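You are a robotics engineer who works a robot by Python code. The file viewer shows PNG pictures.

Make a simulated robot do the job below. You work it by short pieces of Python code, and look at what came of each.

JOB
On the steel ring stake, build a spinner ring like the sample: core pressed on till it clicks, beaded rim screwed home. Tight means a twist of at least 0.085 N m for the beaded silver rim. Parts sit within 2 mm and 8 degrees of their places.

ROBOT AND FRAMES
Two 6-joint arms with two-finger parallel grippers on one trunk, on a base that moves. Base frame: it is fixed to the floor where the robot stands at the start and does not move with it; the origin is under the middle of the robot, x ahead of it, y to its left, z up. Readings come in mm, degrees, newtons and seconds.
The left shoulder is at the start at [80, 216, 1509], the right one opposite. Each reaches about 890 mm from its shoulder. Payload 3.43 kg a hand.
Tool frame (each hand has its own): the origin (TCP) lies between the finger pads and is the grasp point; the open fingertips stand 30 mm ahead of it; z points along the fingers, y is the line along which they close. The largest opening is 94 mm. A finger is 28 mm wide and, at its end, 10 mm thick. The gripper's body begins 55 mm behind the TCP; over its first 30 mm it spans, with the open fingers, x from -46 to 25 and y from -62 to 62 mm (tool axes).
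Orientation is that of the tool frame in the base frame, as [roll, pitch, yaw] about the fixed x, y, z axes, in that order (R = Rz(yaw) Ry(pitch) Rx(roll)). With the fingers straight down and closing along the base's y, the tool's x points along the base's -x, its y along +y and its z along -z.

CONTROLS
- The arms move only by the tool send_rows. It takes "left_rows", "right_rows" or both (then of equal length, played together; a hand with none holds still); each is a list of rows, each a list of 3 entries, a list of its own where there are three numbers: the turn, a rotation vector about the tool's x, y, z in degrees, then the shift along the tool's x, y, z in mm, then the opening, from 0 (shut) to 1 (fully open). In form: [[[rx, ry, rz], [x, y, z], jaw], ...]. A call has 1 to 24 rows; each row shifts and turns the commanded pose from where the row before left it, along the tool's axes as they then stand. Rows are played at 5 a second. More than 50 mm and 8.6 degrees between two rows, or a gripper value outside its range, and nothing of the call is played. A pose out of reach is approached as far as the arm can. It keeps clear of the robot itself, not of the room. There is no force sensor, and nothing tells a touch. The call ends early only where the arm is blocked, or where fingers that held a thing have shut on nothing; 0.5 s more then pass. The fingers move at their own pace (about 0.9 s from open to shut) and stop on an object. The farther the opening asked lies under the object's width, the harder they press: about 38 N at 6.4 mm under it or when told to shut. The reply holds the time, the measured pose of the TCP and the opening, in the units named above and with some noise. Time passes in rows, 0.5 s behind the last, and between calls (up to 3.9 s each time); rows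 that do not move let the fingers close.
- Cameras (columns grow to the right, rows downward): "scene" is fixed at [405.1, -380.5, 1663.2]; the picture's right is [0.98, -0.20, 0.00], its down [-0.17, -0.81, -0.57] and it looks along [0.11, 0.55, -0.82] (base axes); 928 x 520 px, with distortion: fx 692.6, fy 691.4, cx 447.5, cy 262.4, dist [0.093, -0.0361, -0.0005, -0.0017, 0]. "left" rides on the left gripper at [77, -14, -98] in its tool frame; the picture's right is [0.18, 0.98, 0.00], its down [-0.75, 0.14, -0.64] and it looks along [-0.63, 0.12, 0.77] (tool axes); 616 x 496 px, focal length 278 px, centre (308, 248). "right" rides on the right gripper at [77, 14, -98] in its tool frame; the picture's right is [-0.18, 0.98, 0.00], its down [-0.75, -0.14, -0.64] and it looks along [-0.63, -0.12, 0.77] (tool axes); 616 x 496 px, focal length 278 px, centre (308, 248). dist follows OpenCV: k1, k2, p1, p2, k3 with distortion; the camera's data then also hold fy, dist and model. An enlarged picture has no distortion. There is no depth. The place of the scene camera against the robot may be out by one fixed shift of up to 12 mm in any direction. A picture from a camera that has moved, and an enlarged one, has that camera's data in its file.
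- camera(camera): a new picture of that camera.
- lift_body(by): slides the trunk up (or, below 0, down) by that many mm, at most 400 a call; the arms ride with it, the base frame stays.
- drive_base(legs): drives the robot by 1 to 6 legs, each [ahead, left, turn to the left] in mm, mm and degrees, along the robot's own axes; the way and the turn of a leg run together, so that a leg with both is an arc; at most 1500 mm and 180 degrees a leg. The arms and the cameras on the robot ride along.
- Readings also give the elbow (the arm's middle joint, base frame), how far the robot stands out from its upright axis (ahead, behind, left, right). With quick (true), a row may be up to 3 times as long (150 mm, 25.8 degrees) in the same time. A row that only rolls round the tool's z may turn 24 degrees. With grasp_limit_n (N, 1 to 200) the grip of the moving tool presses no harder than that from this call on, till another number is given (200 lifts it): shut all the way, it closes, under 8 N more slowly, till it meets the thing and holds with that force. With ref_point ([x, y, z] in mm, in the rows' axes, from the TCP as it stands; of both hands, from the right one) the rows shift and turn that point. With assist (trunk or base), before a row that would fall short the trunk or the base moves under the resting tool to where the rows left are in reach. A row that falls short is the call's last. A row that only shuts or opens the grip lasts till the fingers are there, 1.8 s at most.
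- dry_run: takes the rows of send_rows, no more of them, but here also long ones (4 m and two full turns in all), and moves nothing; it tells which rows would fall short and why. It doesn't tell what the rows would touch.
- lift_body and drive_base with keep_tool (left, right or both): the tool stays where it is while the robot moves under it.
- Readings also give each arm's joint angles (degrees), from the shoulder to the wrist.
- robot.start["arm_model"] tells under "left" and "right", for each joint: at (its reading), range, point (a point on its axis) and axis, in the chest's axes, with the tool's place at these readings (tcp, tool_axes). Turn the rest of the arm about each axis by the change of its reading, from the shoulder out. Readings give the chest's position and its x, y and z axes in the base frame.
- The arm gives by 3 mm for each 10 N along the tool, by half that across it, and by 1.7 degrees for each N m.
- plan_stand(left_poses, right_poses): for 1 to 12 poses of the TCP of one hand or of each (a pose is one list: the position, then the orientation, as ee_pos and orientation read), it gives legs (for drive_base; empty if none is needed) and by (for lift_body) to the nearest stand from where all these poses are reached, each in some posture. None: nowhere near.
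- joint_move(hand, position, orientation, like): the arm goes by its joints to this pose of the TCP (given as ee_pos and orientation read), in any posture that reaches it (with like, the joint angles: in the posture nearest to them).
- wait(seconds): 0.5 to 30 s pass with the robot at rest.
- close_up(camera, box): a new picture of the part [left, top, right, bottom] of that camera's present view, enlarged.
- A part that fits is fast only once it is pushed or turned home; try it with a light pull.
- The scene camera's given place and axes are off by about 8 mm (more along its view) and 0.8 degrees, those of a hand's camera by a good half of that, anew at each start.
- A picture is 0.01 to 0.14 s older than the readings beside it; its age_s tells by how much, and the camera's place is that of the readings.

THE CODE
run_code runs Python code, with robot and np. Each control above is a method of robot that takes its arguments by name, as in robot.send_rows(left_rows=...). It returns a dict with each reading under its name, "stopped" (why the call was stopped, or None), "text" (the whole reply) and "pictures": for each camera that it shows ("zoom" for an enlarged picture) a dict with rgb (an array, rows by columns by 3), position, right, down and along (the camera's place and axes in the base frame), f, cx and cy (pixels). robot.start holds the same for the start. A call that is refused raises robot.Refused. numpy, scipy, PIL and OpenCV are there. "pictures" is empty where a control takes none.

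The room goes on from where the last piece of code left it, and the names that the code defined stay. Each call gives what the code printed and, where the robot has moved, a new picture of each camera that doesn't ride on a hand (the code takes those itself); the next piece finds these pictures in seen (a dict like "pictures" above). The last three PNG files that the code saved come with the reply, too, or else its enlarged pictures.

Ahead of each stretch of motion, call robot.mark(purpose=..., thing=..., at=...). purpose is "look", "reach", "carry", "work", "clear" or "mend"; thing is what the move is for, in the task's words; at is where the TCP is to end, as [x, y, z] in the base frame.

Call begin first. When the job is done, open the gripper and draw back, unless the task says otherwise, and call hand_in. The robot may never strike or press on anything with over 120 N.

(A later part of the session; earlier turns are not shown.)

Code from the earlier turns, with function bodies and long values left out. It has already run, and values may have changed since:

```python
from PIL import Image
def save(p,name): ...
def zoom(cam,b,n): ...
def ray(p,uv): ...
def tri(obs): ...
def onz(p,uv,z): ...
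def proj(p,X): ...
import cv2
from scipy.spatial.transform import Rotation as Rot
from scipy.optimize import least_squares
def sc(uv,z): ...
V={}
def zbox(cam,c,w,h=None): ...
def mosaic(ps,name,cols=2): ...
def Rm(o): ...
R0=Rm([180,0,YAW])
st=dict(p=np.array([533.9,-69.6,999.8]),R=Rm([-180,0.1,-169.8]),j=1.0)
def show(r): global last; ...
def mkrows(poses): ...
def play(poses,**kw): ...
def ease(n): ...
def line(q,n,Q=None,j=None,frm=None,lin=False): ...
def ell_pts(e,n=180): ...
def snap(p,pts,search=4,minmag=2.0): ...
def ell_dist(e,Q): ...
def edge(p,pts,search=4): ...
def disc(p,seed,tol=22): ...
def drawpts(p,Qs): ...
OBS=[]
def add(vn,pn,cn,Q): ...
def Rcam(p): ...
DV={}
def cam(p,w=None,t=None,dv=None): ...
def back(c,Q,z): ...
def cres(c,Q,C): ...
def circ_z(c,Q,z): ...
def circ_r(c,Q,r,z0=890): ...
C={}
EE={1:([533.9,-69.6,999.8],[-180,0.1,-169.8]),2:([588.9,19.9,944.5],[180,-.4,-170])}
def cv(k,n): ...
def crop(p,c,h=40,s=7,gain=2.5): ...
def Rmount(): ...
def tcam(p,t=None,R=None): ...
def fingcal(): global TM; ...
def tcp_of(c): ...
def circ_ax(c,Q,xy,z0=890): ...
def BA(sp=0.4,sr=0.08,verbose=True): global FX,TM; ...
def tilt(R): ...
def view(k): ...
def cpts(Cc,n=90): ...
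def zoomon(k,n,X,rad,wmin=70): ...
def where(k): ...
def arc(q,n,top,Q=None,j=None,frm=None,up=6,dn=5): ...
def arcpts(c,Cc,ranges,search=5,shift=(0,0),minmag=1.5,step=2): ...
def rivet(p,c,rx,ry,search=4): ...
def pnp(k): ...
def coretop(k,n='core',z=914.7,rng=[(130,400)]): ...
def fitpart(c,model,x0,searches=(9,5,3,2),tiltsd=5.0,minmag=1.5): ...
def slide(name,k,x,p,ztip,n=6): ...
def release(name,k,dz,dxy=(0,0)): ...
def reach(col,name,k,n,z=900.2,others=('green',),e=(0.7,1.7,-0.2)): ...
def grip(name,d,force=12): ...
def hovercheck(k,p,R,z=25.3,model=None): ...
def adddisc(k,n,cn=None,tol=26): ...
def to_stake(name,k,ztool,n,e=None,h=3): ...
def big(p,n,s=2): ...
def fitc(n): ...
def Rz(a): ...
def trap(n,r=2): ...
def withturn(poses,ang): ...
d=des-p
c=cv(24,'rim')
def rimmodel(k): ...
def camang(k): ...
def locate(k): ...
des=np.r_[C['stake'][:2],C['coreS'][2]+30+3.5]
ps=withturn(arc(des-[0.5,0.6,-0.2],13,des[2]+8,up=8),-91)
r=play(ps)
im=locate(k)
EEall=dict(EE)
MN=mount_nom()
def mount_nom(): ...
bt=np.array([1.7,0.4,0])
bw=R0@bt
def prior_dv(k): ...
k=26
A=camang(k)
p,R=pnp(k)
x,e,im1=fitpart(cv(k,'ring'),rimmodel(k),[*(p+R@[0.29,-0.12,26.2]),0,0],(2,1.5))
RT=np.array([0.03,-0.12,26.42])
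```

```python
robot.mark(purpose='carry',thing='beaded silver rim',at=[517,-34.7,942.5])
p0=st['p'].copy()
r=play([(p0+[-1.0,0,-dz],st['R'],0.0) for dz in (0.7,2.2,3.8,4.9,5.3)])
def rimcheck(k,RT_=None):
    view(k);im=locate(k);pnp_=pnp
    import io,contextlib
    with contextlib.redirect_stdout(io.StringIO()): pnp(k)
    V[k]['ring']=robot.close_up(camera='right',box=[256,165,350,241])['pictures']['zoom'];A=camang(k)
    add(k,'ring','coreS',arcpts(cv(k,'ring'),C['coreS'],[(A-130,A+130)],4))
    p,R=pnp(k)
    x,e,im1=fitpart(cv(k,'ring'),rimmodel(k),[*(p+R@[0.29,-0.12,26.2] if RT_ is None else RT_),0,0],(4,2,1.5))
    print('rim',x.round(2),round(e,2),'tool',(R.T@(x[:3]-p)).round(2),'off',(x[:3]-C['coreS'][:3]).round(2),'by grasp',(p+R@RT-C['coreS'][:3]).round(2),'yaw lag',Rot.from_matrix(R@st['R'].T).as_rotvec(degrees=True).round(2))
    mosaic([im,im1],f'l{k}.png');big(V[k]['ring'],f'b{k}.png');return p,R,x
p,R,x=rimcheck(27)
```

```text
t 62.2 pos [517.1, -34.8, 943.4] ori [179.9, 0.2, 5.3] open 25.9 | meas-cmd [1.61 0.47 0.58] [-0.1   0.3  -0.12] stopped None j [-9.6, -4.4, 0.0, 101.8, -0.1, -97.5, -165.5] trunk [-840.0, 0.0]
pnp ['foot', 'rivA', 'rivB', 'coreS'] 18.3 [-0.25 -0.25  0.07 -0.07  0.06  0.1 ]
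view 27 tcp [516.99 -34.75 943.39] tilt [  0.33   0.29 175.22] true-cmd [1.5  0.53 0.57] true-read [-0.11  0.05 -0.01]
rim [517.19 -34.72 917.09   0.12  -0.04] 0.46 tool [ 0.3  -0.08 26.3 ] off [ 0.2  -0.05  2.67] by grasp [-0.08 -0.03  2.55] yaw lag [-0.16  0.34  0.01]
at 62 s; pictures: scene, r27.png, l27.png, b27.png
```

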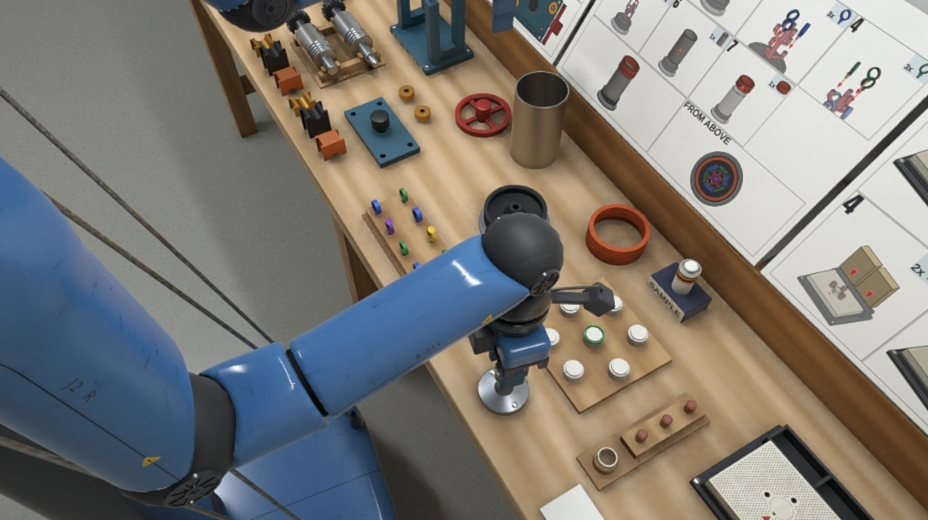

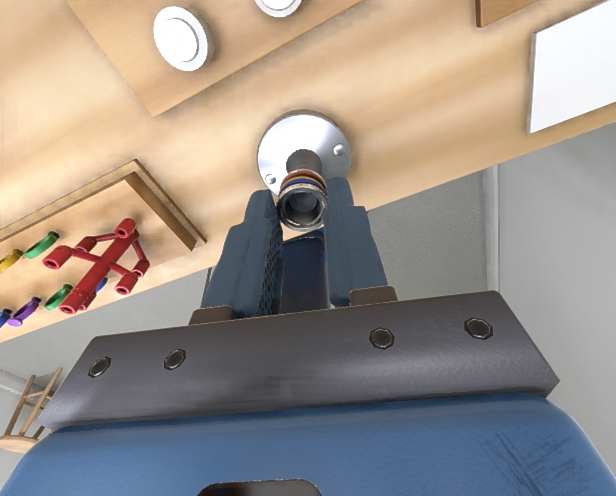

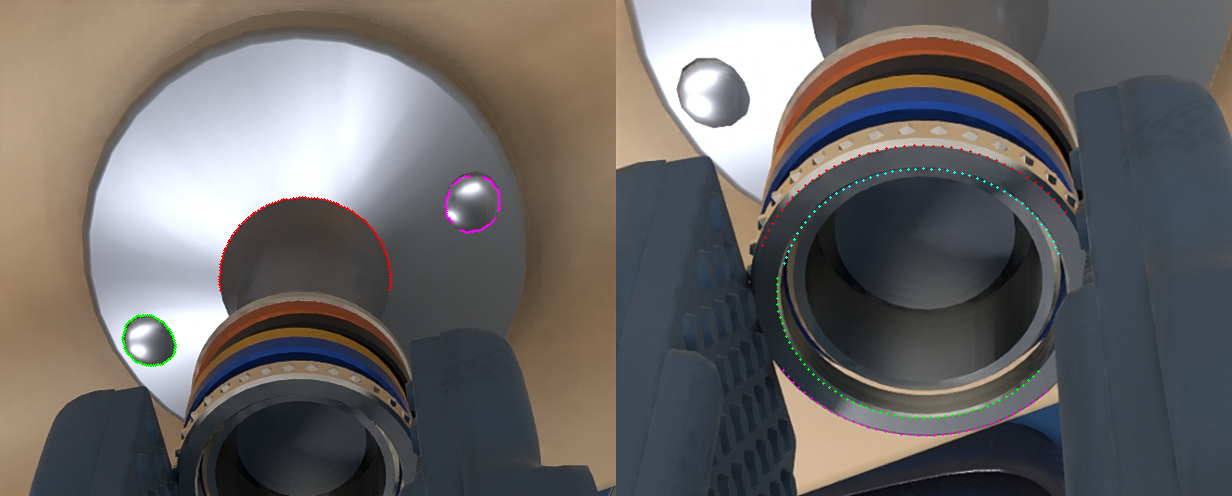

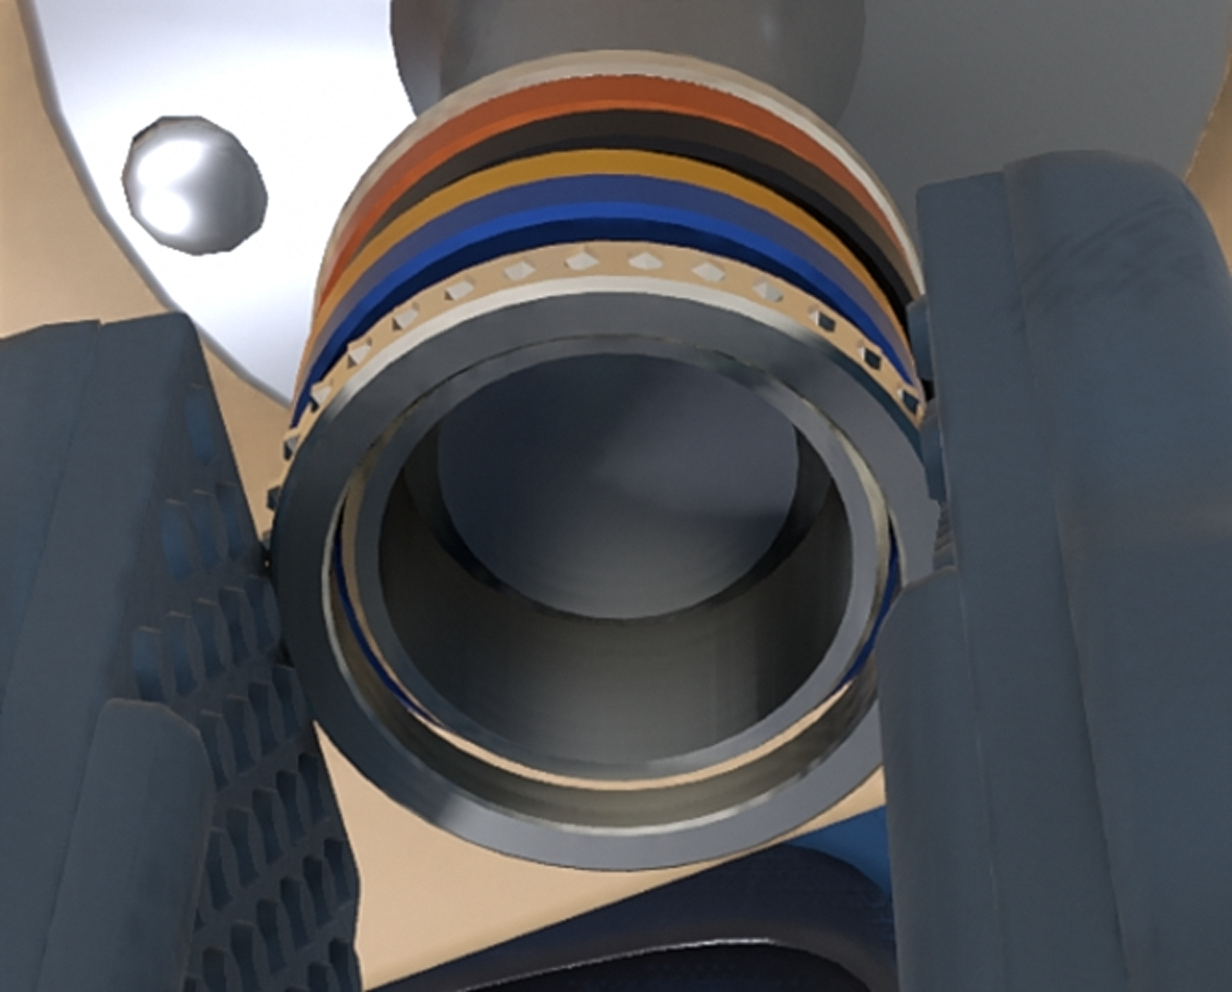

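```python
def mkrows(poses):
    p,R=st['p'].copy(),st['R'].copy();rows=[]
    for q,Q,j in poses:
        rows.append([[round(float(a),5)+0.0 for a in Rot.from_matrix(R.T@Q).as_rotvec(degrees=True)],[round(float(a),5)+0.0 for a in R.T@(q-p)],float(j)]);p,R=q,Q
    return rows
def screw(steps,j=0.0,**kw):
    ps=[];p,R=st['p'].copy(),st['R'].copy()
    for s in steps:
        a,dz=s if isinstance(s,tuple) else (s,0)
        p=p-[0,0,dz];R=R@Rz(a);ps.append((p,R,j))
    return play(ps,**kw)
robot.mark(purpose='work',thing='beaded silver rim',at=[517,-34.7,942.5])
r=screw([(2,0.8),(8,0.5),16,22,22,22,22,22,22,14,6])
p,R,x=rimcheck(28)
```

```text
t 64.9 pos [517.0, -34.6, 942.5] ori [-179.9, 0.0, -172.9] open 25.9 | meas-cmd [1.51 0.67 0.98] [-0.08  0.1  -0.32] stopped None j [-9.7, -4.4, 0.0, 101.7, -0.1, -97.3, 12.7] trunk [-840.0, 0.0]
pnp ['foot', 'rivA', 'rivB', 'coreS'] 24.4 [-0.07  0.39  0.49 -0.08  0.19  0.04]
view 28 tcp [516.58 -34.43 943.47] tilt [-0.17  0.18 -3.06] true-cmd [1.09 0.84 1.95] true-read [-0.42  0.17  0.97]
rim [516.26 -34.63 917.34  -0.11   0.43] 0.23 tool [ 0.25 -0.1  26.13] off [-0.73  0.04  2.92] by grasp [-0.51  0.04  2.63] yaw lag [-0.14  0.3  -0.27]
at 65 s; pictures: scene, r28.png, l28.png, b28.png
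```

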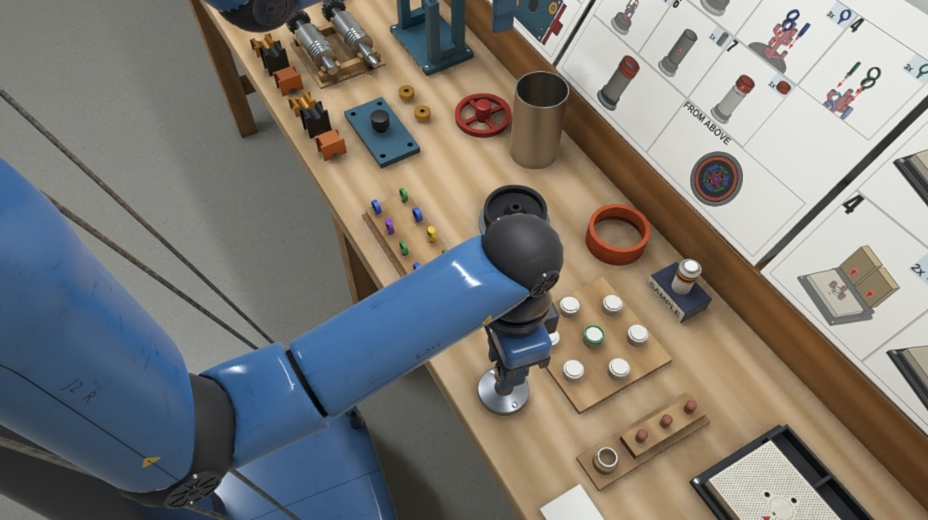

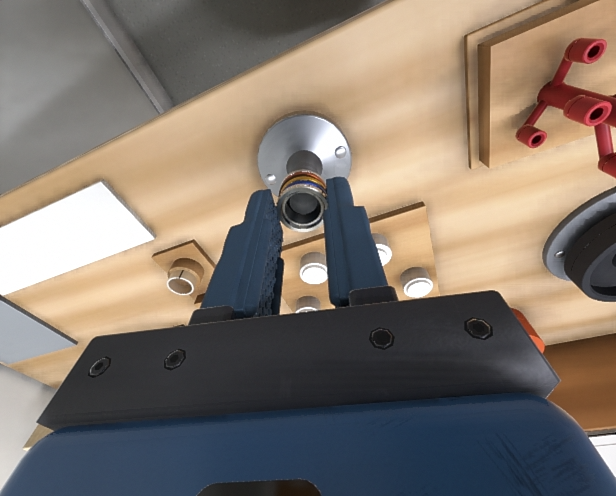

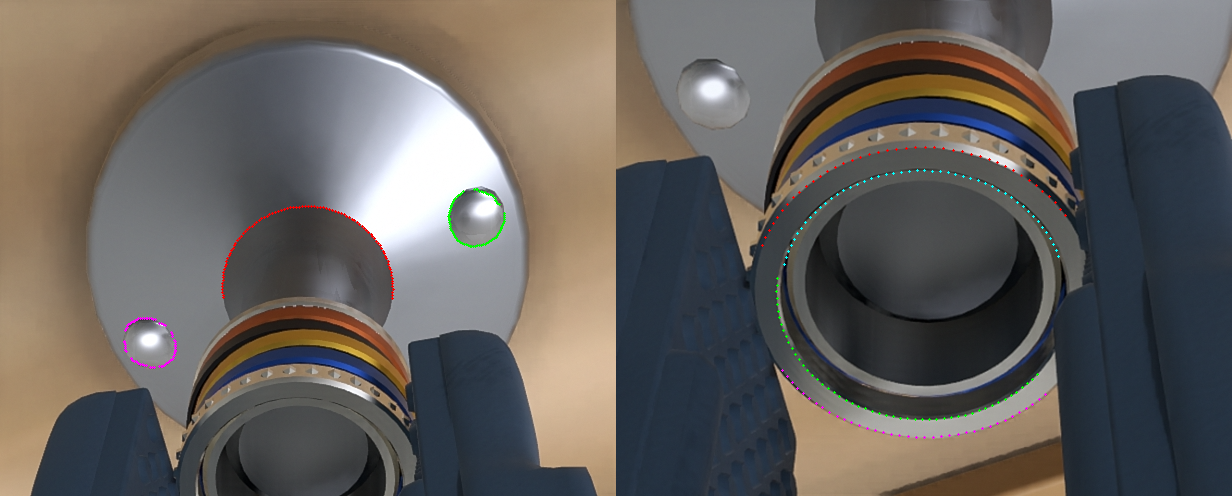

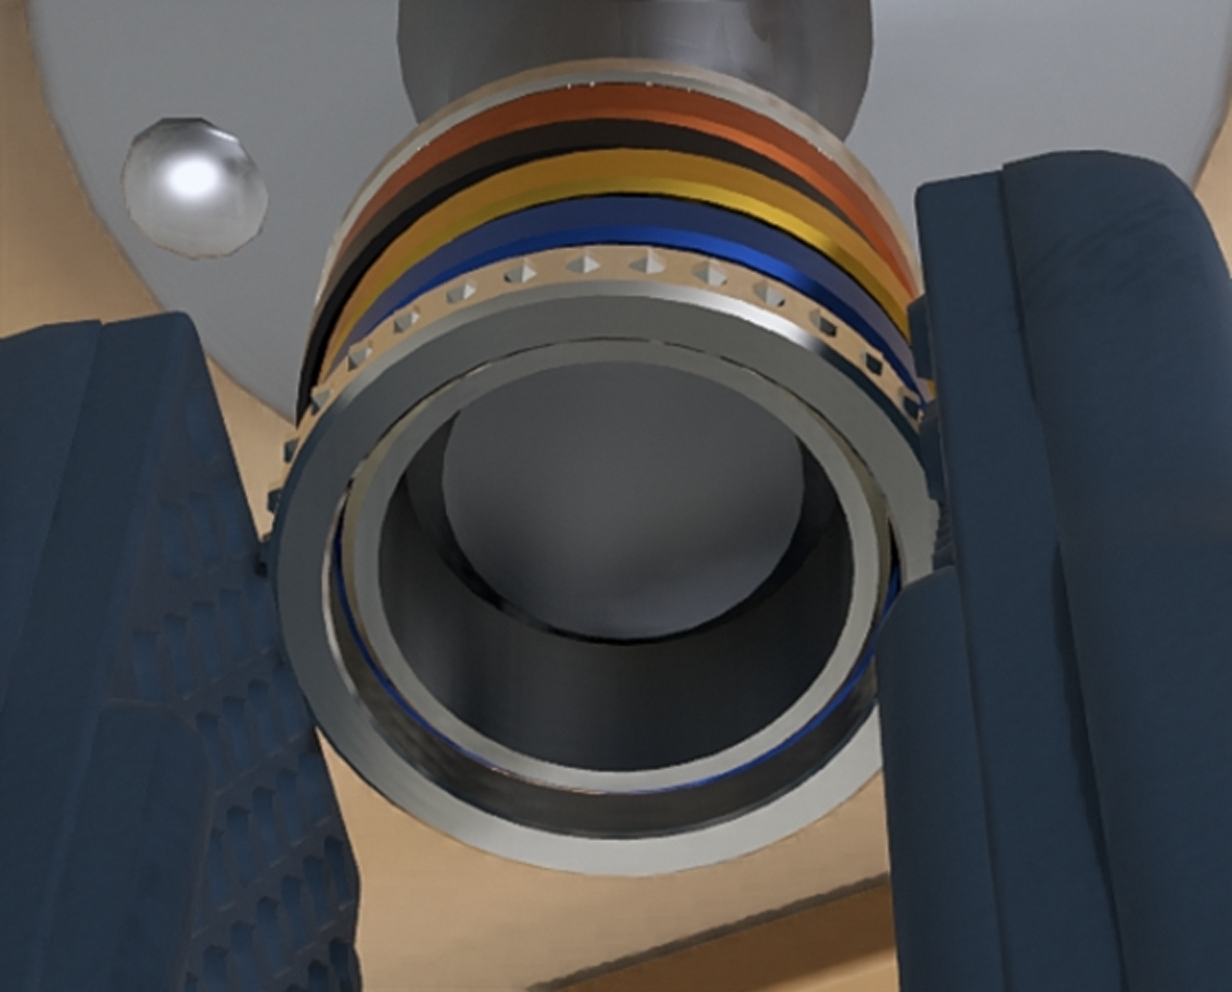

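```python
def relh(k,n='ring',h0=2.3,draw=False):
    """rim top over core top, taking both as coaxial"""
    c=cv(k,n);A=camang(k);g=C['coreS'].copy()
    for sr in (5,2.5):
        Q=arcpts(c,g,[(A-180,A+178)],sr);s=least_squares(lambda a:cres(c,Q,[a[0],a[1],g[2],g[3]]),g[:2],loss='cauchy',f_scale=.05);g[:2]=s.x
    h=h0
    for sr in (4,2):
        Qs=[(arcpts(c,np.r_[g[:2],g[2]+h+dz,r_],[(a,b)],sr),r_,dz) for r_,dz,a,b in rimmodel(k)]
        hs=[least_squares(lambda a:cres(c,Q_,[g[0],g[1],g[2]+a[0]+dz,r_]),[h],loss='cauchy',f_scale=.05).x[0] for Q_,r_,dz in Qs];h=np.mean(hs)
    print(k,'core xy off',(g[:2]-C['stake'][:2]).round(2),'rim over core',np.round(hs,2),round(h,2))
    return drawpts(c,[Q]+[q[0] for q in Qs])
OBS[:]=[o for o in OBS if o[2]!='coreS']
for k in (23,26,27,28):
    A=camang(k);add(k,'ring','stake',arcpts(cv(k,'ring'),C['stake'],[(A-95,A+95)],5));pnp(k)
mosaic([relh(27,h0=2.6),relh(28,h0=2.1)],'m28.png')
```

```text
pnp ['foot', 'rivA', 'rivB', 'stake'] 9.3 [-0.24  0.2  -0.43  0.03  0.02  0.  ]
view 23 tcp [517.68 -34.02 936.03] tilt [-0.18  0.04  0.4 ] true-cmd [ 1.29  1.61 -0.23] true-read [ 0.68  0.08 -0.37]
pnp ['foot', 'rivA', 'rivB', 'stake'] 18.5 [ 0.86  0.03  0.61 -0.02  0.01  0.09]
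view 26 tcp [517.88 -34.75 947.03] tilt [  0.25   0.33 175.29] true-cmd [ 1.39  0.52 -1.1 ] true-read [ 0.78 -0.05  1.13]
pnp ['foot', 'rivA', 'rivB', 'stake'] 18.0 [-0.25 -0.27  0.12 -0.06  0.05  0.1 ]
view 27 tcp [517.01 -34.76 943.44] tilt [  0.33   0.28 175.22] true-cmd [1.52 0.52 0.62] true-read [-0.09  0.04  0.04]
pnp ['foot', 'rivA', 'rivB', 'stake'] 9.2 [-0.37 -0.01 -0.48  0.04  0.01  0.03]
view 28 tcp [516.57 -34.64 942.72] tilt [-0.05  0.01 -3.06] true-cmd [1.08 0.63 1.19] true-read [-0.43 -0.04  0.22]
code11:7: RuntimeWarning: invalid value encountered in divide
  tg=np.roll(pts,-1,0)-np.roll(pts,1,0);nr=np.c_[tg[:,1],-tg[:,0]];nr/=np.linalg.norm(nr,axis=1)[:,None]
27 core xy off [-0.01 -0.02] rim over core [2.32 2.36 2.52 2.11] 2.33
28 core xy off [-0.54 -0.12] rim over core [2.02 1.96 1.94 1.92] 1.96
at 65 s; pictures: m28.png
```

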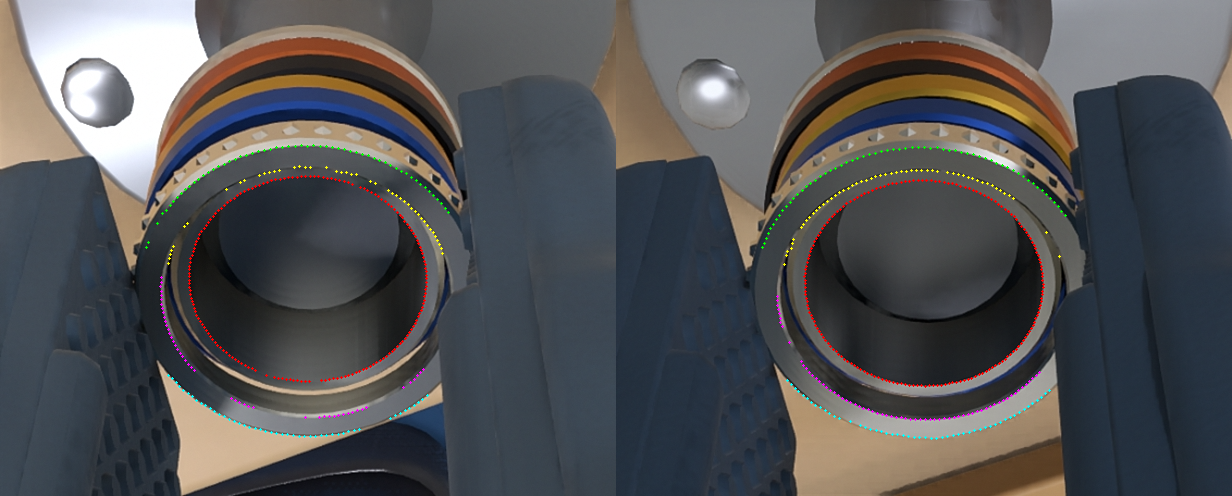

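```python
def rect(k,n,z,half=17,s=18):
    c=cv(k,n);g=np.arange(-half,half,1/s);Y,X=np.meshgrid(g,g)
    uv=proj(c,np.stack([C['stake'][0]+X,C['stake'][1]+Y,np.full_like(X,z)],-1)).astype(np.float32)-0.5
    im=cv2.remap(c['rgb'],uv[...,0],uv[...,1],cv2.INTER_CUBIC)
    return im
def withc(im,rs,half=17,s=18):
    im=im.copy()
    for r_ in rs:
        for t in np.linspace(0,2*np.pi,60): cv2.circle(im,(int(round((half+r_*np.cos(t))*s)),int(round((half+r_*np.sin(t))*s))),1,(255,0,255),-1)
    return im
mosaic([withc(rect(k,'ring',z),rs) for z,rs in[(895.8,[13.28]),(914.42,[9.34])] for k in (23,28)],'m29.png')
for k in (9,13,17,21,22,23,26,27,28):
    c=cv(k,'ring');A=camang(k);g=np.r_[C['stake'][:2],895.8,13.28];Q=arcpts(c,g,[(A+140,A+220)],7 if k==28 else 4)
    print(k,cres(c,Q,g).mean().round(2),len(Q))
zoom('scene',[480,345,535,400],'sc28')
```

```text
9 -0.11 36
13 -0.11 33
17 -0.11 36
21 -0.05 32
22 -0.04 33
23 -0.07 39
26 -0.09 41
27 -0.08 41
28 -0.52 20
sc28 {'f': 6544.6, 'cx': -101.9, 'cy': -780.0} (518, 928, 3)
at 65 s; pictures: m29.png, sc28.png
```

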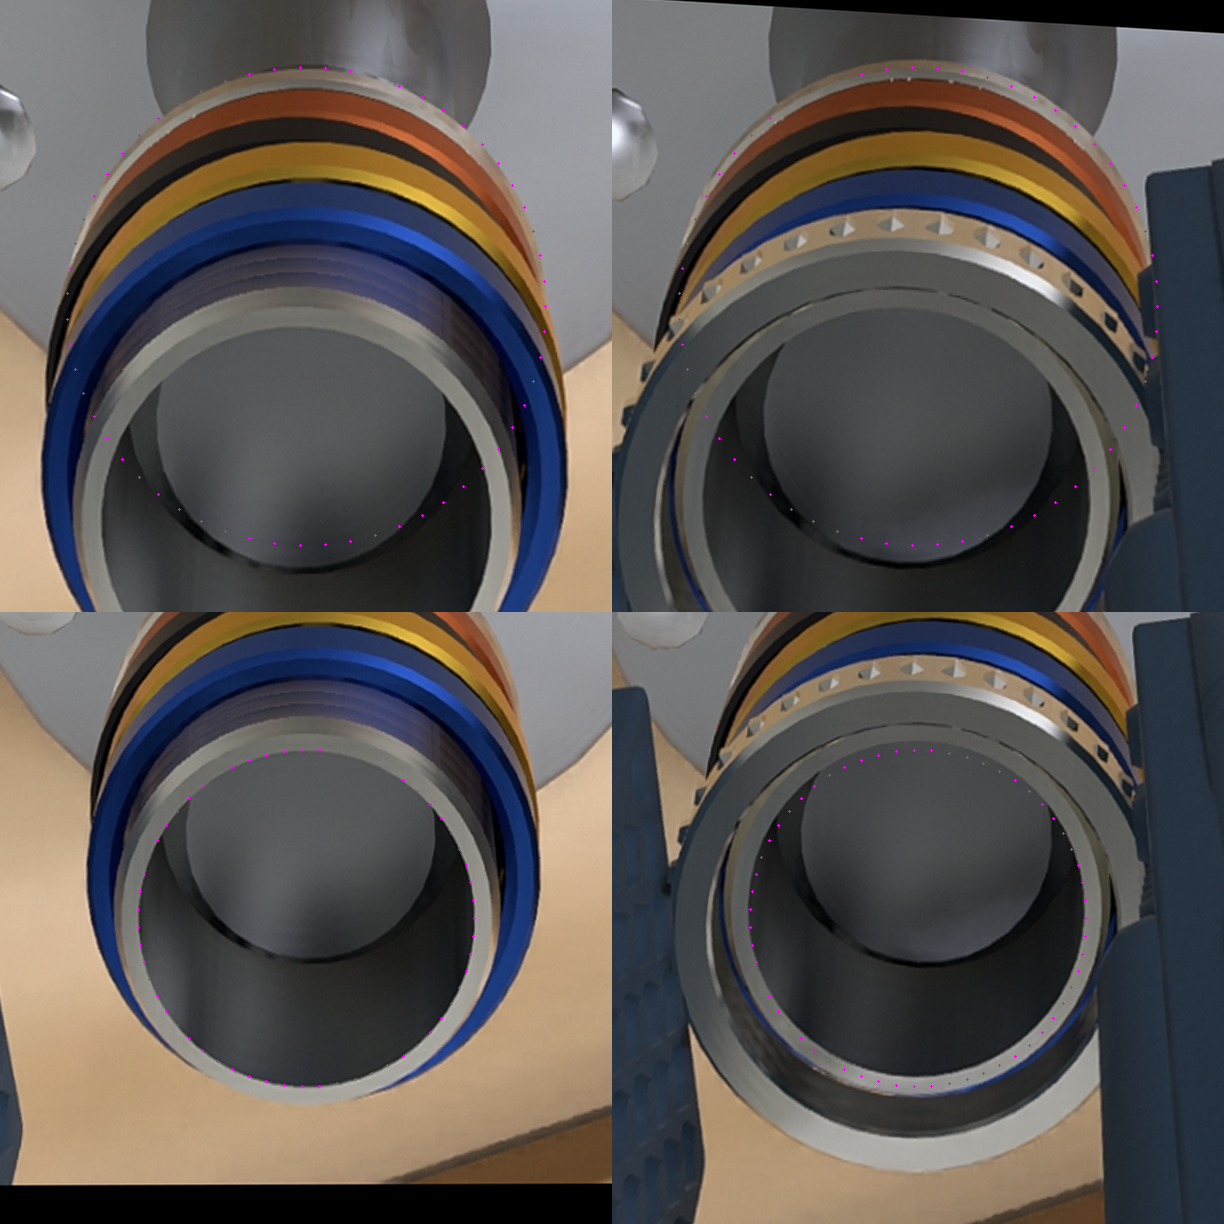

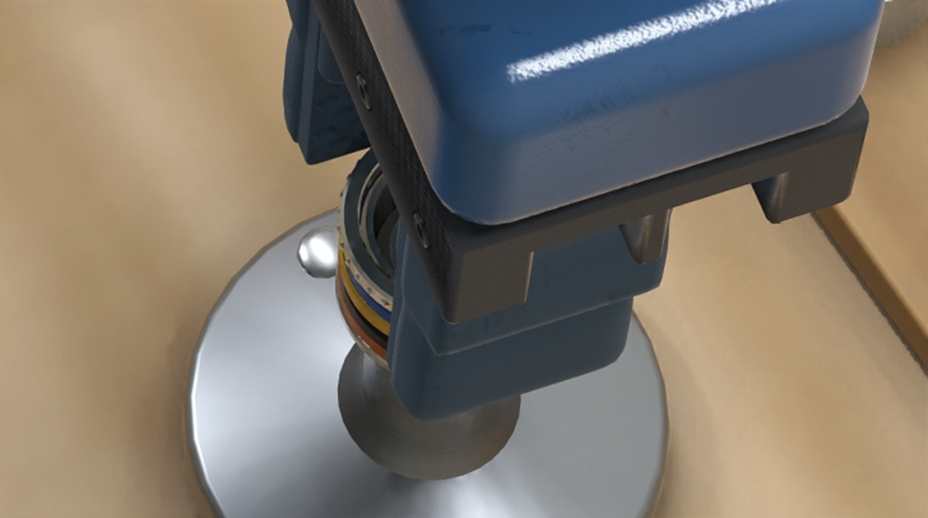

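```python
def corexy(k,n='ring'):
    c=cv(k,n);A=camang(k);g=C['coreS'].copy()
    for sr in (7,2.5):
        Q=arcpts(c,g,[(A-130,A+130)],sr);s=least_squares(lambda a:cres(c,Q,[a[0],a[1],g[2],g[3]]),g[:2],loss='cauchy',f_scale=.05);g[:2]=s.x
    Q=arcpts(c,g,[(A-176,A+176)],2);f,_=circ_r(c,Q,g[3],914)
    print(k,'core xy',(g[:2]-C['stake'][:2]).round(2),'free z',(f[:3]-C['coreS'][:3]).round(2))
for k in (10,11,14,15,18,19,22,23,27,28): corexy(k)
mosaic([withc(rect(k,'ring',C['stake'][2],12,25),[7.39],12,25) for k in (22,23,27,28)],'m30.png')
```

```text
10 core xy [0.05 0.06] free z [ 0.11  0.06 -0.08]
11 core xy [-0.03  0.04] free z [ 0.12  0.04 -0.2 ]
14 core xy [-0.09  0.04] free z [ 0.16  0.03 -0.34]
15 core xy [-0.05  0.05] free z [ 0.16  0.05 -0.27]
18 core xy [-0.08  0.04] free z [ 0.15  0.03 -0.32]
19 core xy [-0.    0.04] free z [ 0.12  0.03 -0.18]
22 core xy [-0.08  0.05] free z [ 0.08  0.04 -0.22]
23 core xy [0.02 0.  ] free z [ 0.06  0.   -0.05]
27 core xy [-0.02 -0.01] free z [ 0.07 -0.03  0.14]
28 core xy [-0.54 -0.12] free z [-0.49 -0.13 -0.08]
at 65 s; pictures: m30.png
```

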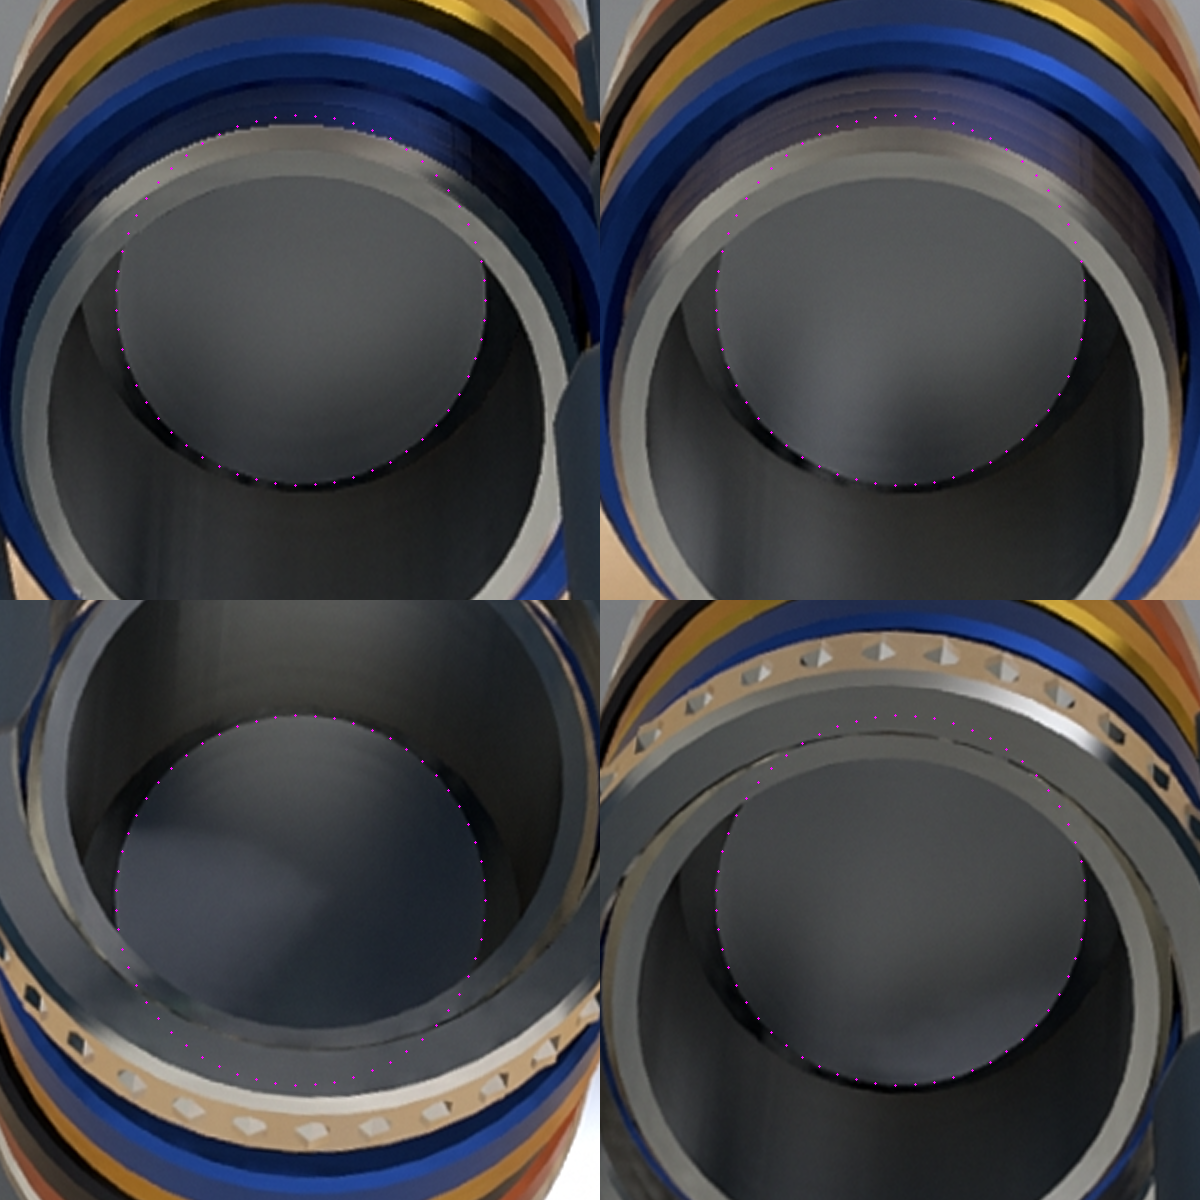

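```python
def screw(steps,j=0.0,**kw):
    ps=[];p,R=st['p'].copy(),st['R'].copy()
    for s in steps:
        a,d=s if isinstance(s,tuple) else (s,(0,0,0))
        p=p+np.array(d,float);R=R@Rz(a);ps.append((p,R,j))
    return play(ps,**kw)
import io,contextlib
def rimcheck(k,h0):
    view(k);im=locate(k)
    with contextlib.redirect_stdout(io.StringIO()): pnp(k)
    V[k]['ring']=robot.close_up(camera='right',box=[256,165,350,241])['pictures']['zoom'];A=camang(k)
    try: add(k,'ring','stake',arcpts(cv(k,'ring'),C['stake'],[(A-95,A+95)],5))
    except Exception as ex: print('no pin')
    p,R=pnp(k);print('lag',Rot.from_matrix(R@st['R'].T).as_rotvec(degrees=True).round(2))
    im1=relh(k,h0=h0);corexy(k)
    mosaic([im,im1],f'l{k}.png');big(V[k]['ring'],f'b{k}.png');return p,R
robot.mark(purpose='work',thing='beaded silver rim',at=[517,-34.7,942.3])
r=screw([(8,(0.3,0.1,-0.3)),16,22,22,22,22,22,14,7])
p,R=rimcheck(29,1.6)
```

```text
t 67.1 pos [515.4, -34.7, 943.0] ori [179.9, 0.0, 32.0] open 25.9 | meas-cmd [-0.39  0.47  1.78] [-0.06  0.06 -0.42] stopped None j [-9.6, -4.5, 0.0, 101.7, -0.1, -97.1, 167.7] trunk [-840.0, 0.0]
pnp ['foot', 'rivB', 'stake'] 9.3 [ 0.67  0.54 -0.6   0.01 -0.04  0.03]
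view 29 tcp [516.37 -34.89 941.89] tilt [   0.12   -0.12 -158.15] true-cmd [0.58 0.29 0.66] true-read [ 0.97 -0.19 -1.11]
lag [-0.04  0.01 -0.36]
29 core xy off [-0.42 -0.07] rim over core [1.79 1.62 1.75 1.46] 1.65
29 core xy [-0.4  -0.06] free z [-0.64 -0.14 -0.37]
at 67 s; pictures: scene, r29.png, l29.png, b29.png
```

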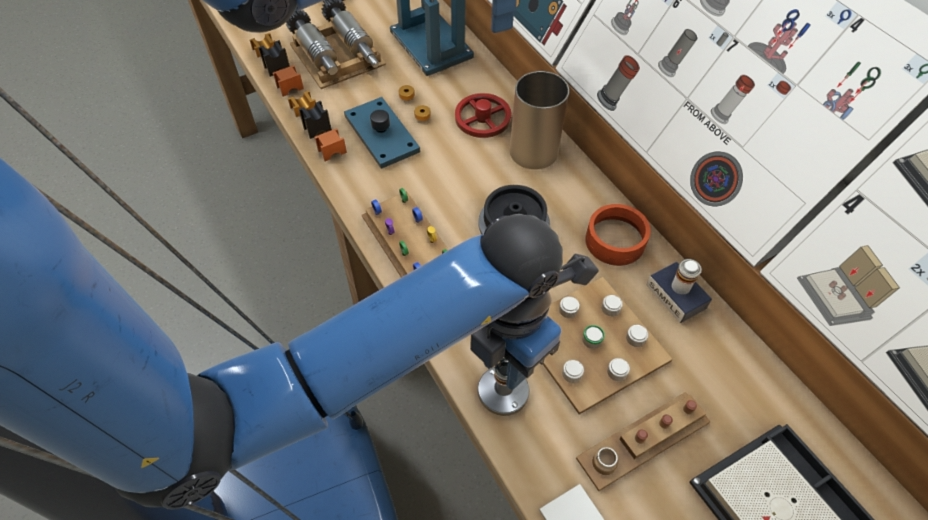

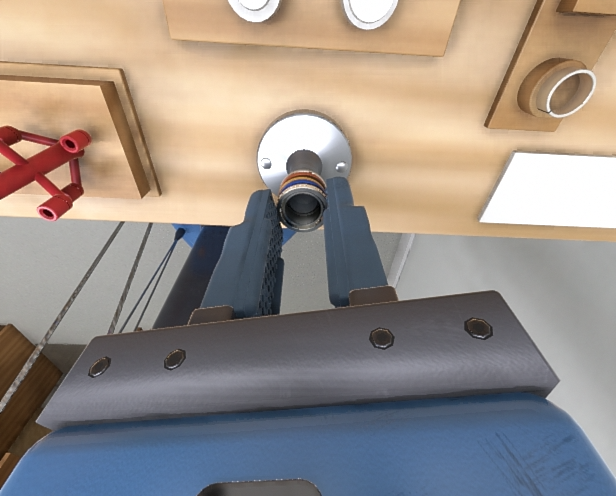

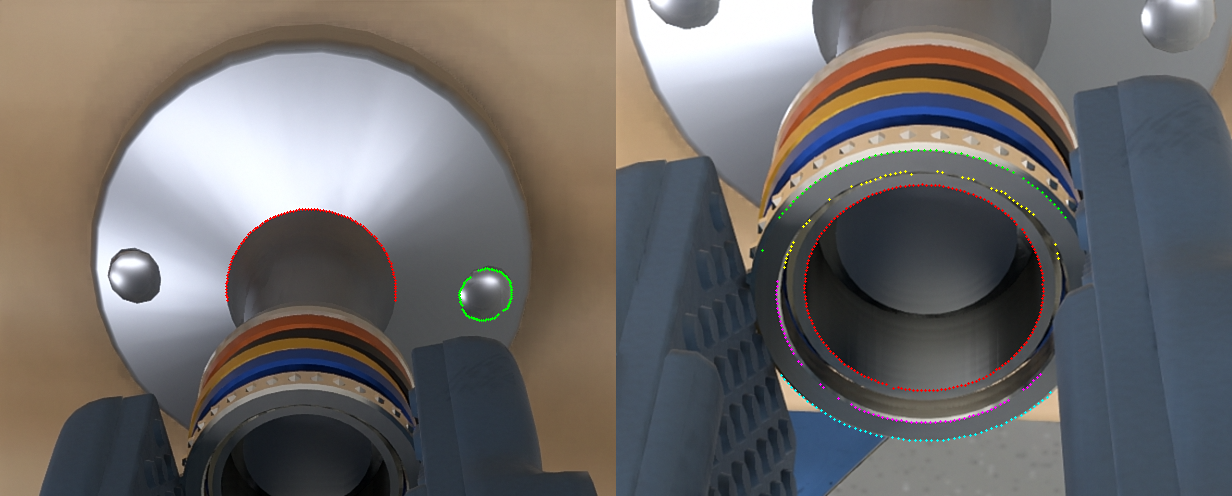

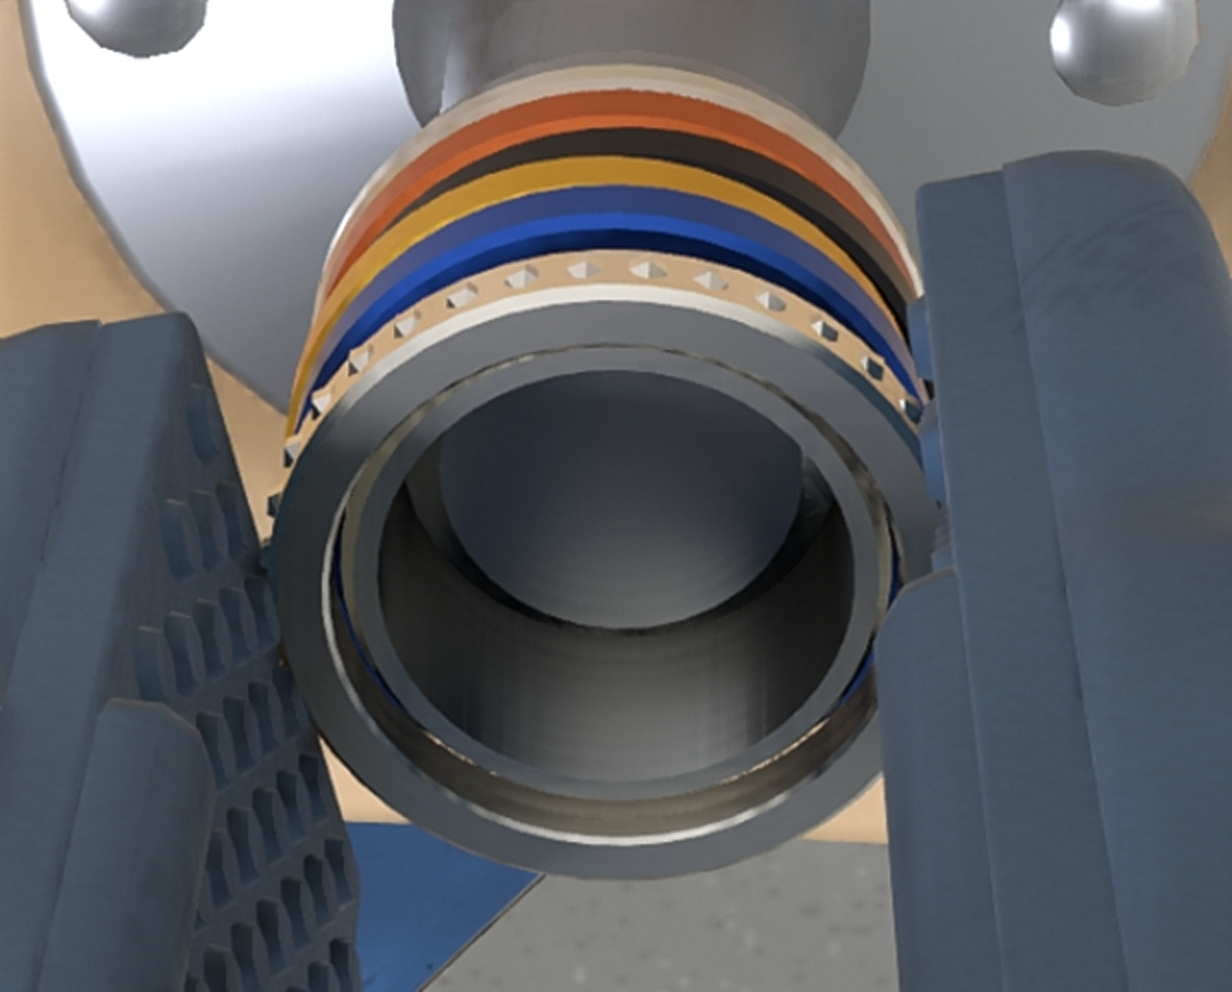

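```python
def rewind(d,total=333,j=34/94):
    n=int(np.ceil((total-8-16-16-7)/23.8));a=(total-47)/n
    return screw([0,(-8,d),-16]+[-a]*n+[-16,-7],j=j)
robot.mark(purpose='reach',thing='beaded silver rim',at=[517,-34.7,942.9])
r=rewind((0,0,2.4))
p,R=rimcheck(30,1.65)
```

```text
t 71.6 pos [516.6, -33.4, 942.8] ori [180.0, 0.0, 5.5] open 33.9 | meas-cmd [ 0.81  1.77 -0.82] [0.02 0.11 0.08] stopped None j [-9.7, -4.4, 0.0, 101.7, 0.0, -97.2, -165.7] trunk [-840.0, 0.0]
pnp ['foot', 'rivA', 'rivB', 'stake'] 16.4 [ 0.27  0.29 -0.05 -0.04  0.04  0.08]
view 30 tcp [517.   -34.11 942.53] tilt [  0.02   0.05 175.4 ] true-cmd [ 1.21  1.07 -1.09] true-read [ 0.4  -0.71 -0.27]
lag [-0.01  0.13  0.18]
30 core xy off [-0.36 -0.09] rim over core [1.74 1.69 1.84 1.45] 1.68
30 core xy [-0.36 -0.09] free z [-0.39 -0.08 -0.05]
at 72 s; pictures: scene, r30.png, l30.png, b30.png
```

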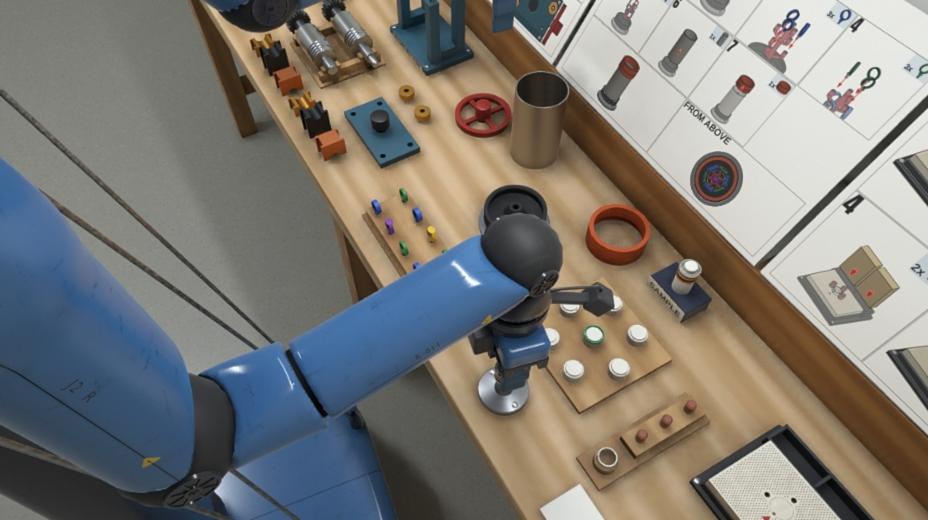

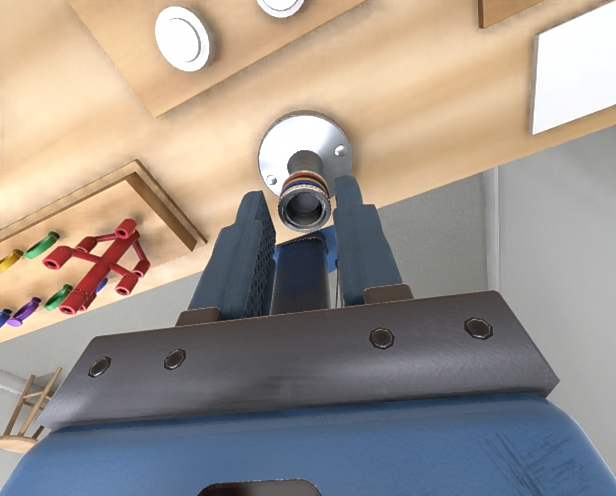

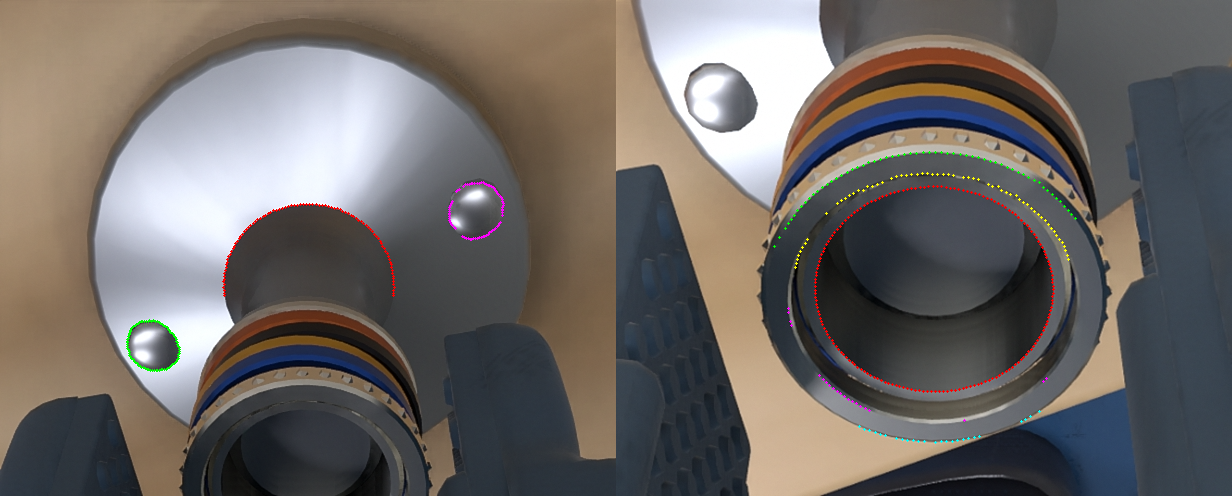

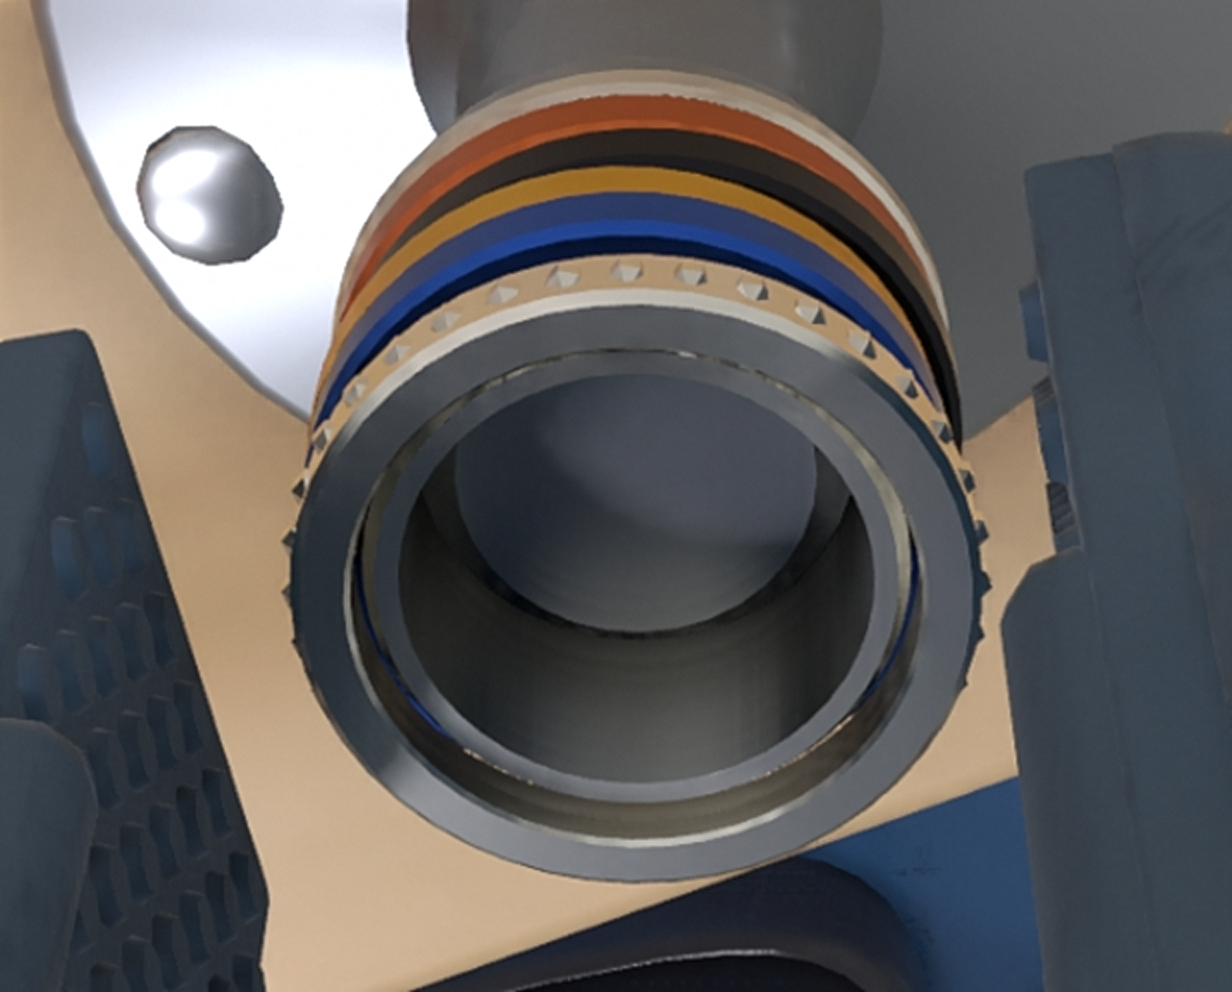

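```python
robot.mark(purpose='reach',thing='beaded silver rim',at=[517,-34.7,942.8])
r=screw([(0,(0.0,-0.6,0.3))],grasp_limit_n=11)
ref=robot.close_up(camera='right',box=[256,165,350,241])['pictures']['zoom']
robot.mark(purpose='work',thing='beaded silver rim',at=[517,-34.7,942.1])
r=screw([(8,(0.15,0.2,-0.7)),16]+[22]*13+[16,7])
p,R=rimcheck(31,1.0)
def cmp(a,b,n): Image.fromarray(cv2.resize(np.vstack([a['rgb'][90:250,110:510],b['rgb'][90:250,110:510]]),None,fx=3,fy=3,interpolation=cv2.INTER_CUBIC)).save(n)
cmp(ref,V[31]['ring'],'cmp31.png')
```

```text
t 73.2 pos [516.3, -34.6, 942.4] ori [179.9, 0.0, 5.2] open 26.1 | meas-cmd [ 0.51  1.17 -1.52] [-0.08  0.1  -0.22] stopped None j [-9.6, -4.4, 0.0, 101.8, 0.0, -97.4, -165.5] trunk [-840.0, 0.0]
t 77.4 pos [517.2, -35.0, 943.0] ori [179.7, 0.0, 32.3] open 26.1 | meas-cmd [ 1.26  0.57 -0.22] [-0.23 -0.05 -0.12] stopped None j [-9.8, -4.4, 0.0, 101.8, -0.3, -97.4, 167.6] trunk [-840.0, 0.0]
pnp ['foot', 'rivA', 'rivB', 'stake'] 23.1 [-0.05  0.56 -0.24 -0.02  0.03  0.11]
view 31 tcp [517.46 -34.33 943.6 ] tilt [   0.14   -0.4  -157.77] true-cmd [1.52 1.25 0.37] true-read [0.26 0.67 0.6 ]
lag [-0.24 -0.04  0.01]
31 core xy off [-0.56 -0.13] rim over core [1.23 1.37 1.42 1.11] 1.28
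31 core xy [-0.59 -0.15] free z [-0.19  0.02  0.63]
at 77 s; pictures: scene, l31.png, b31.png, cmp31.png
```

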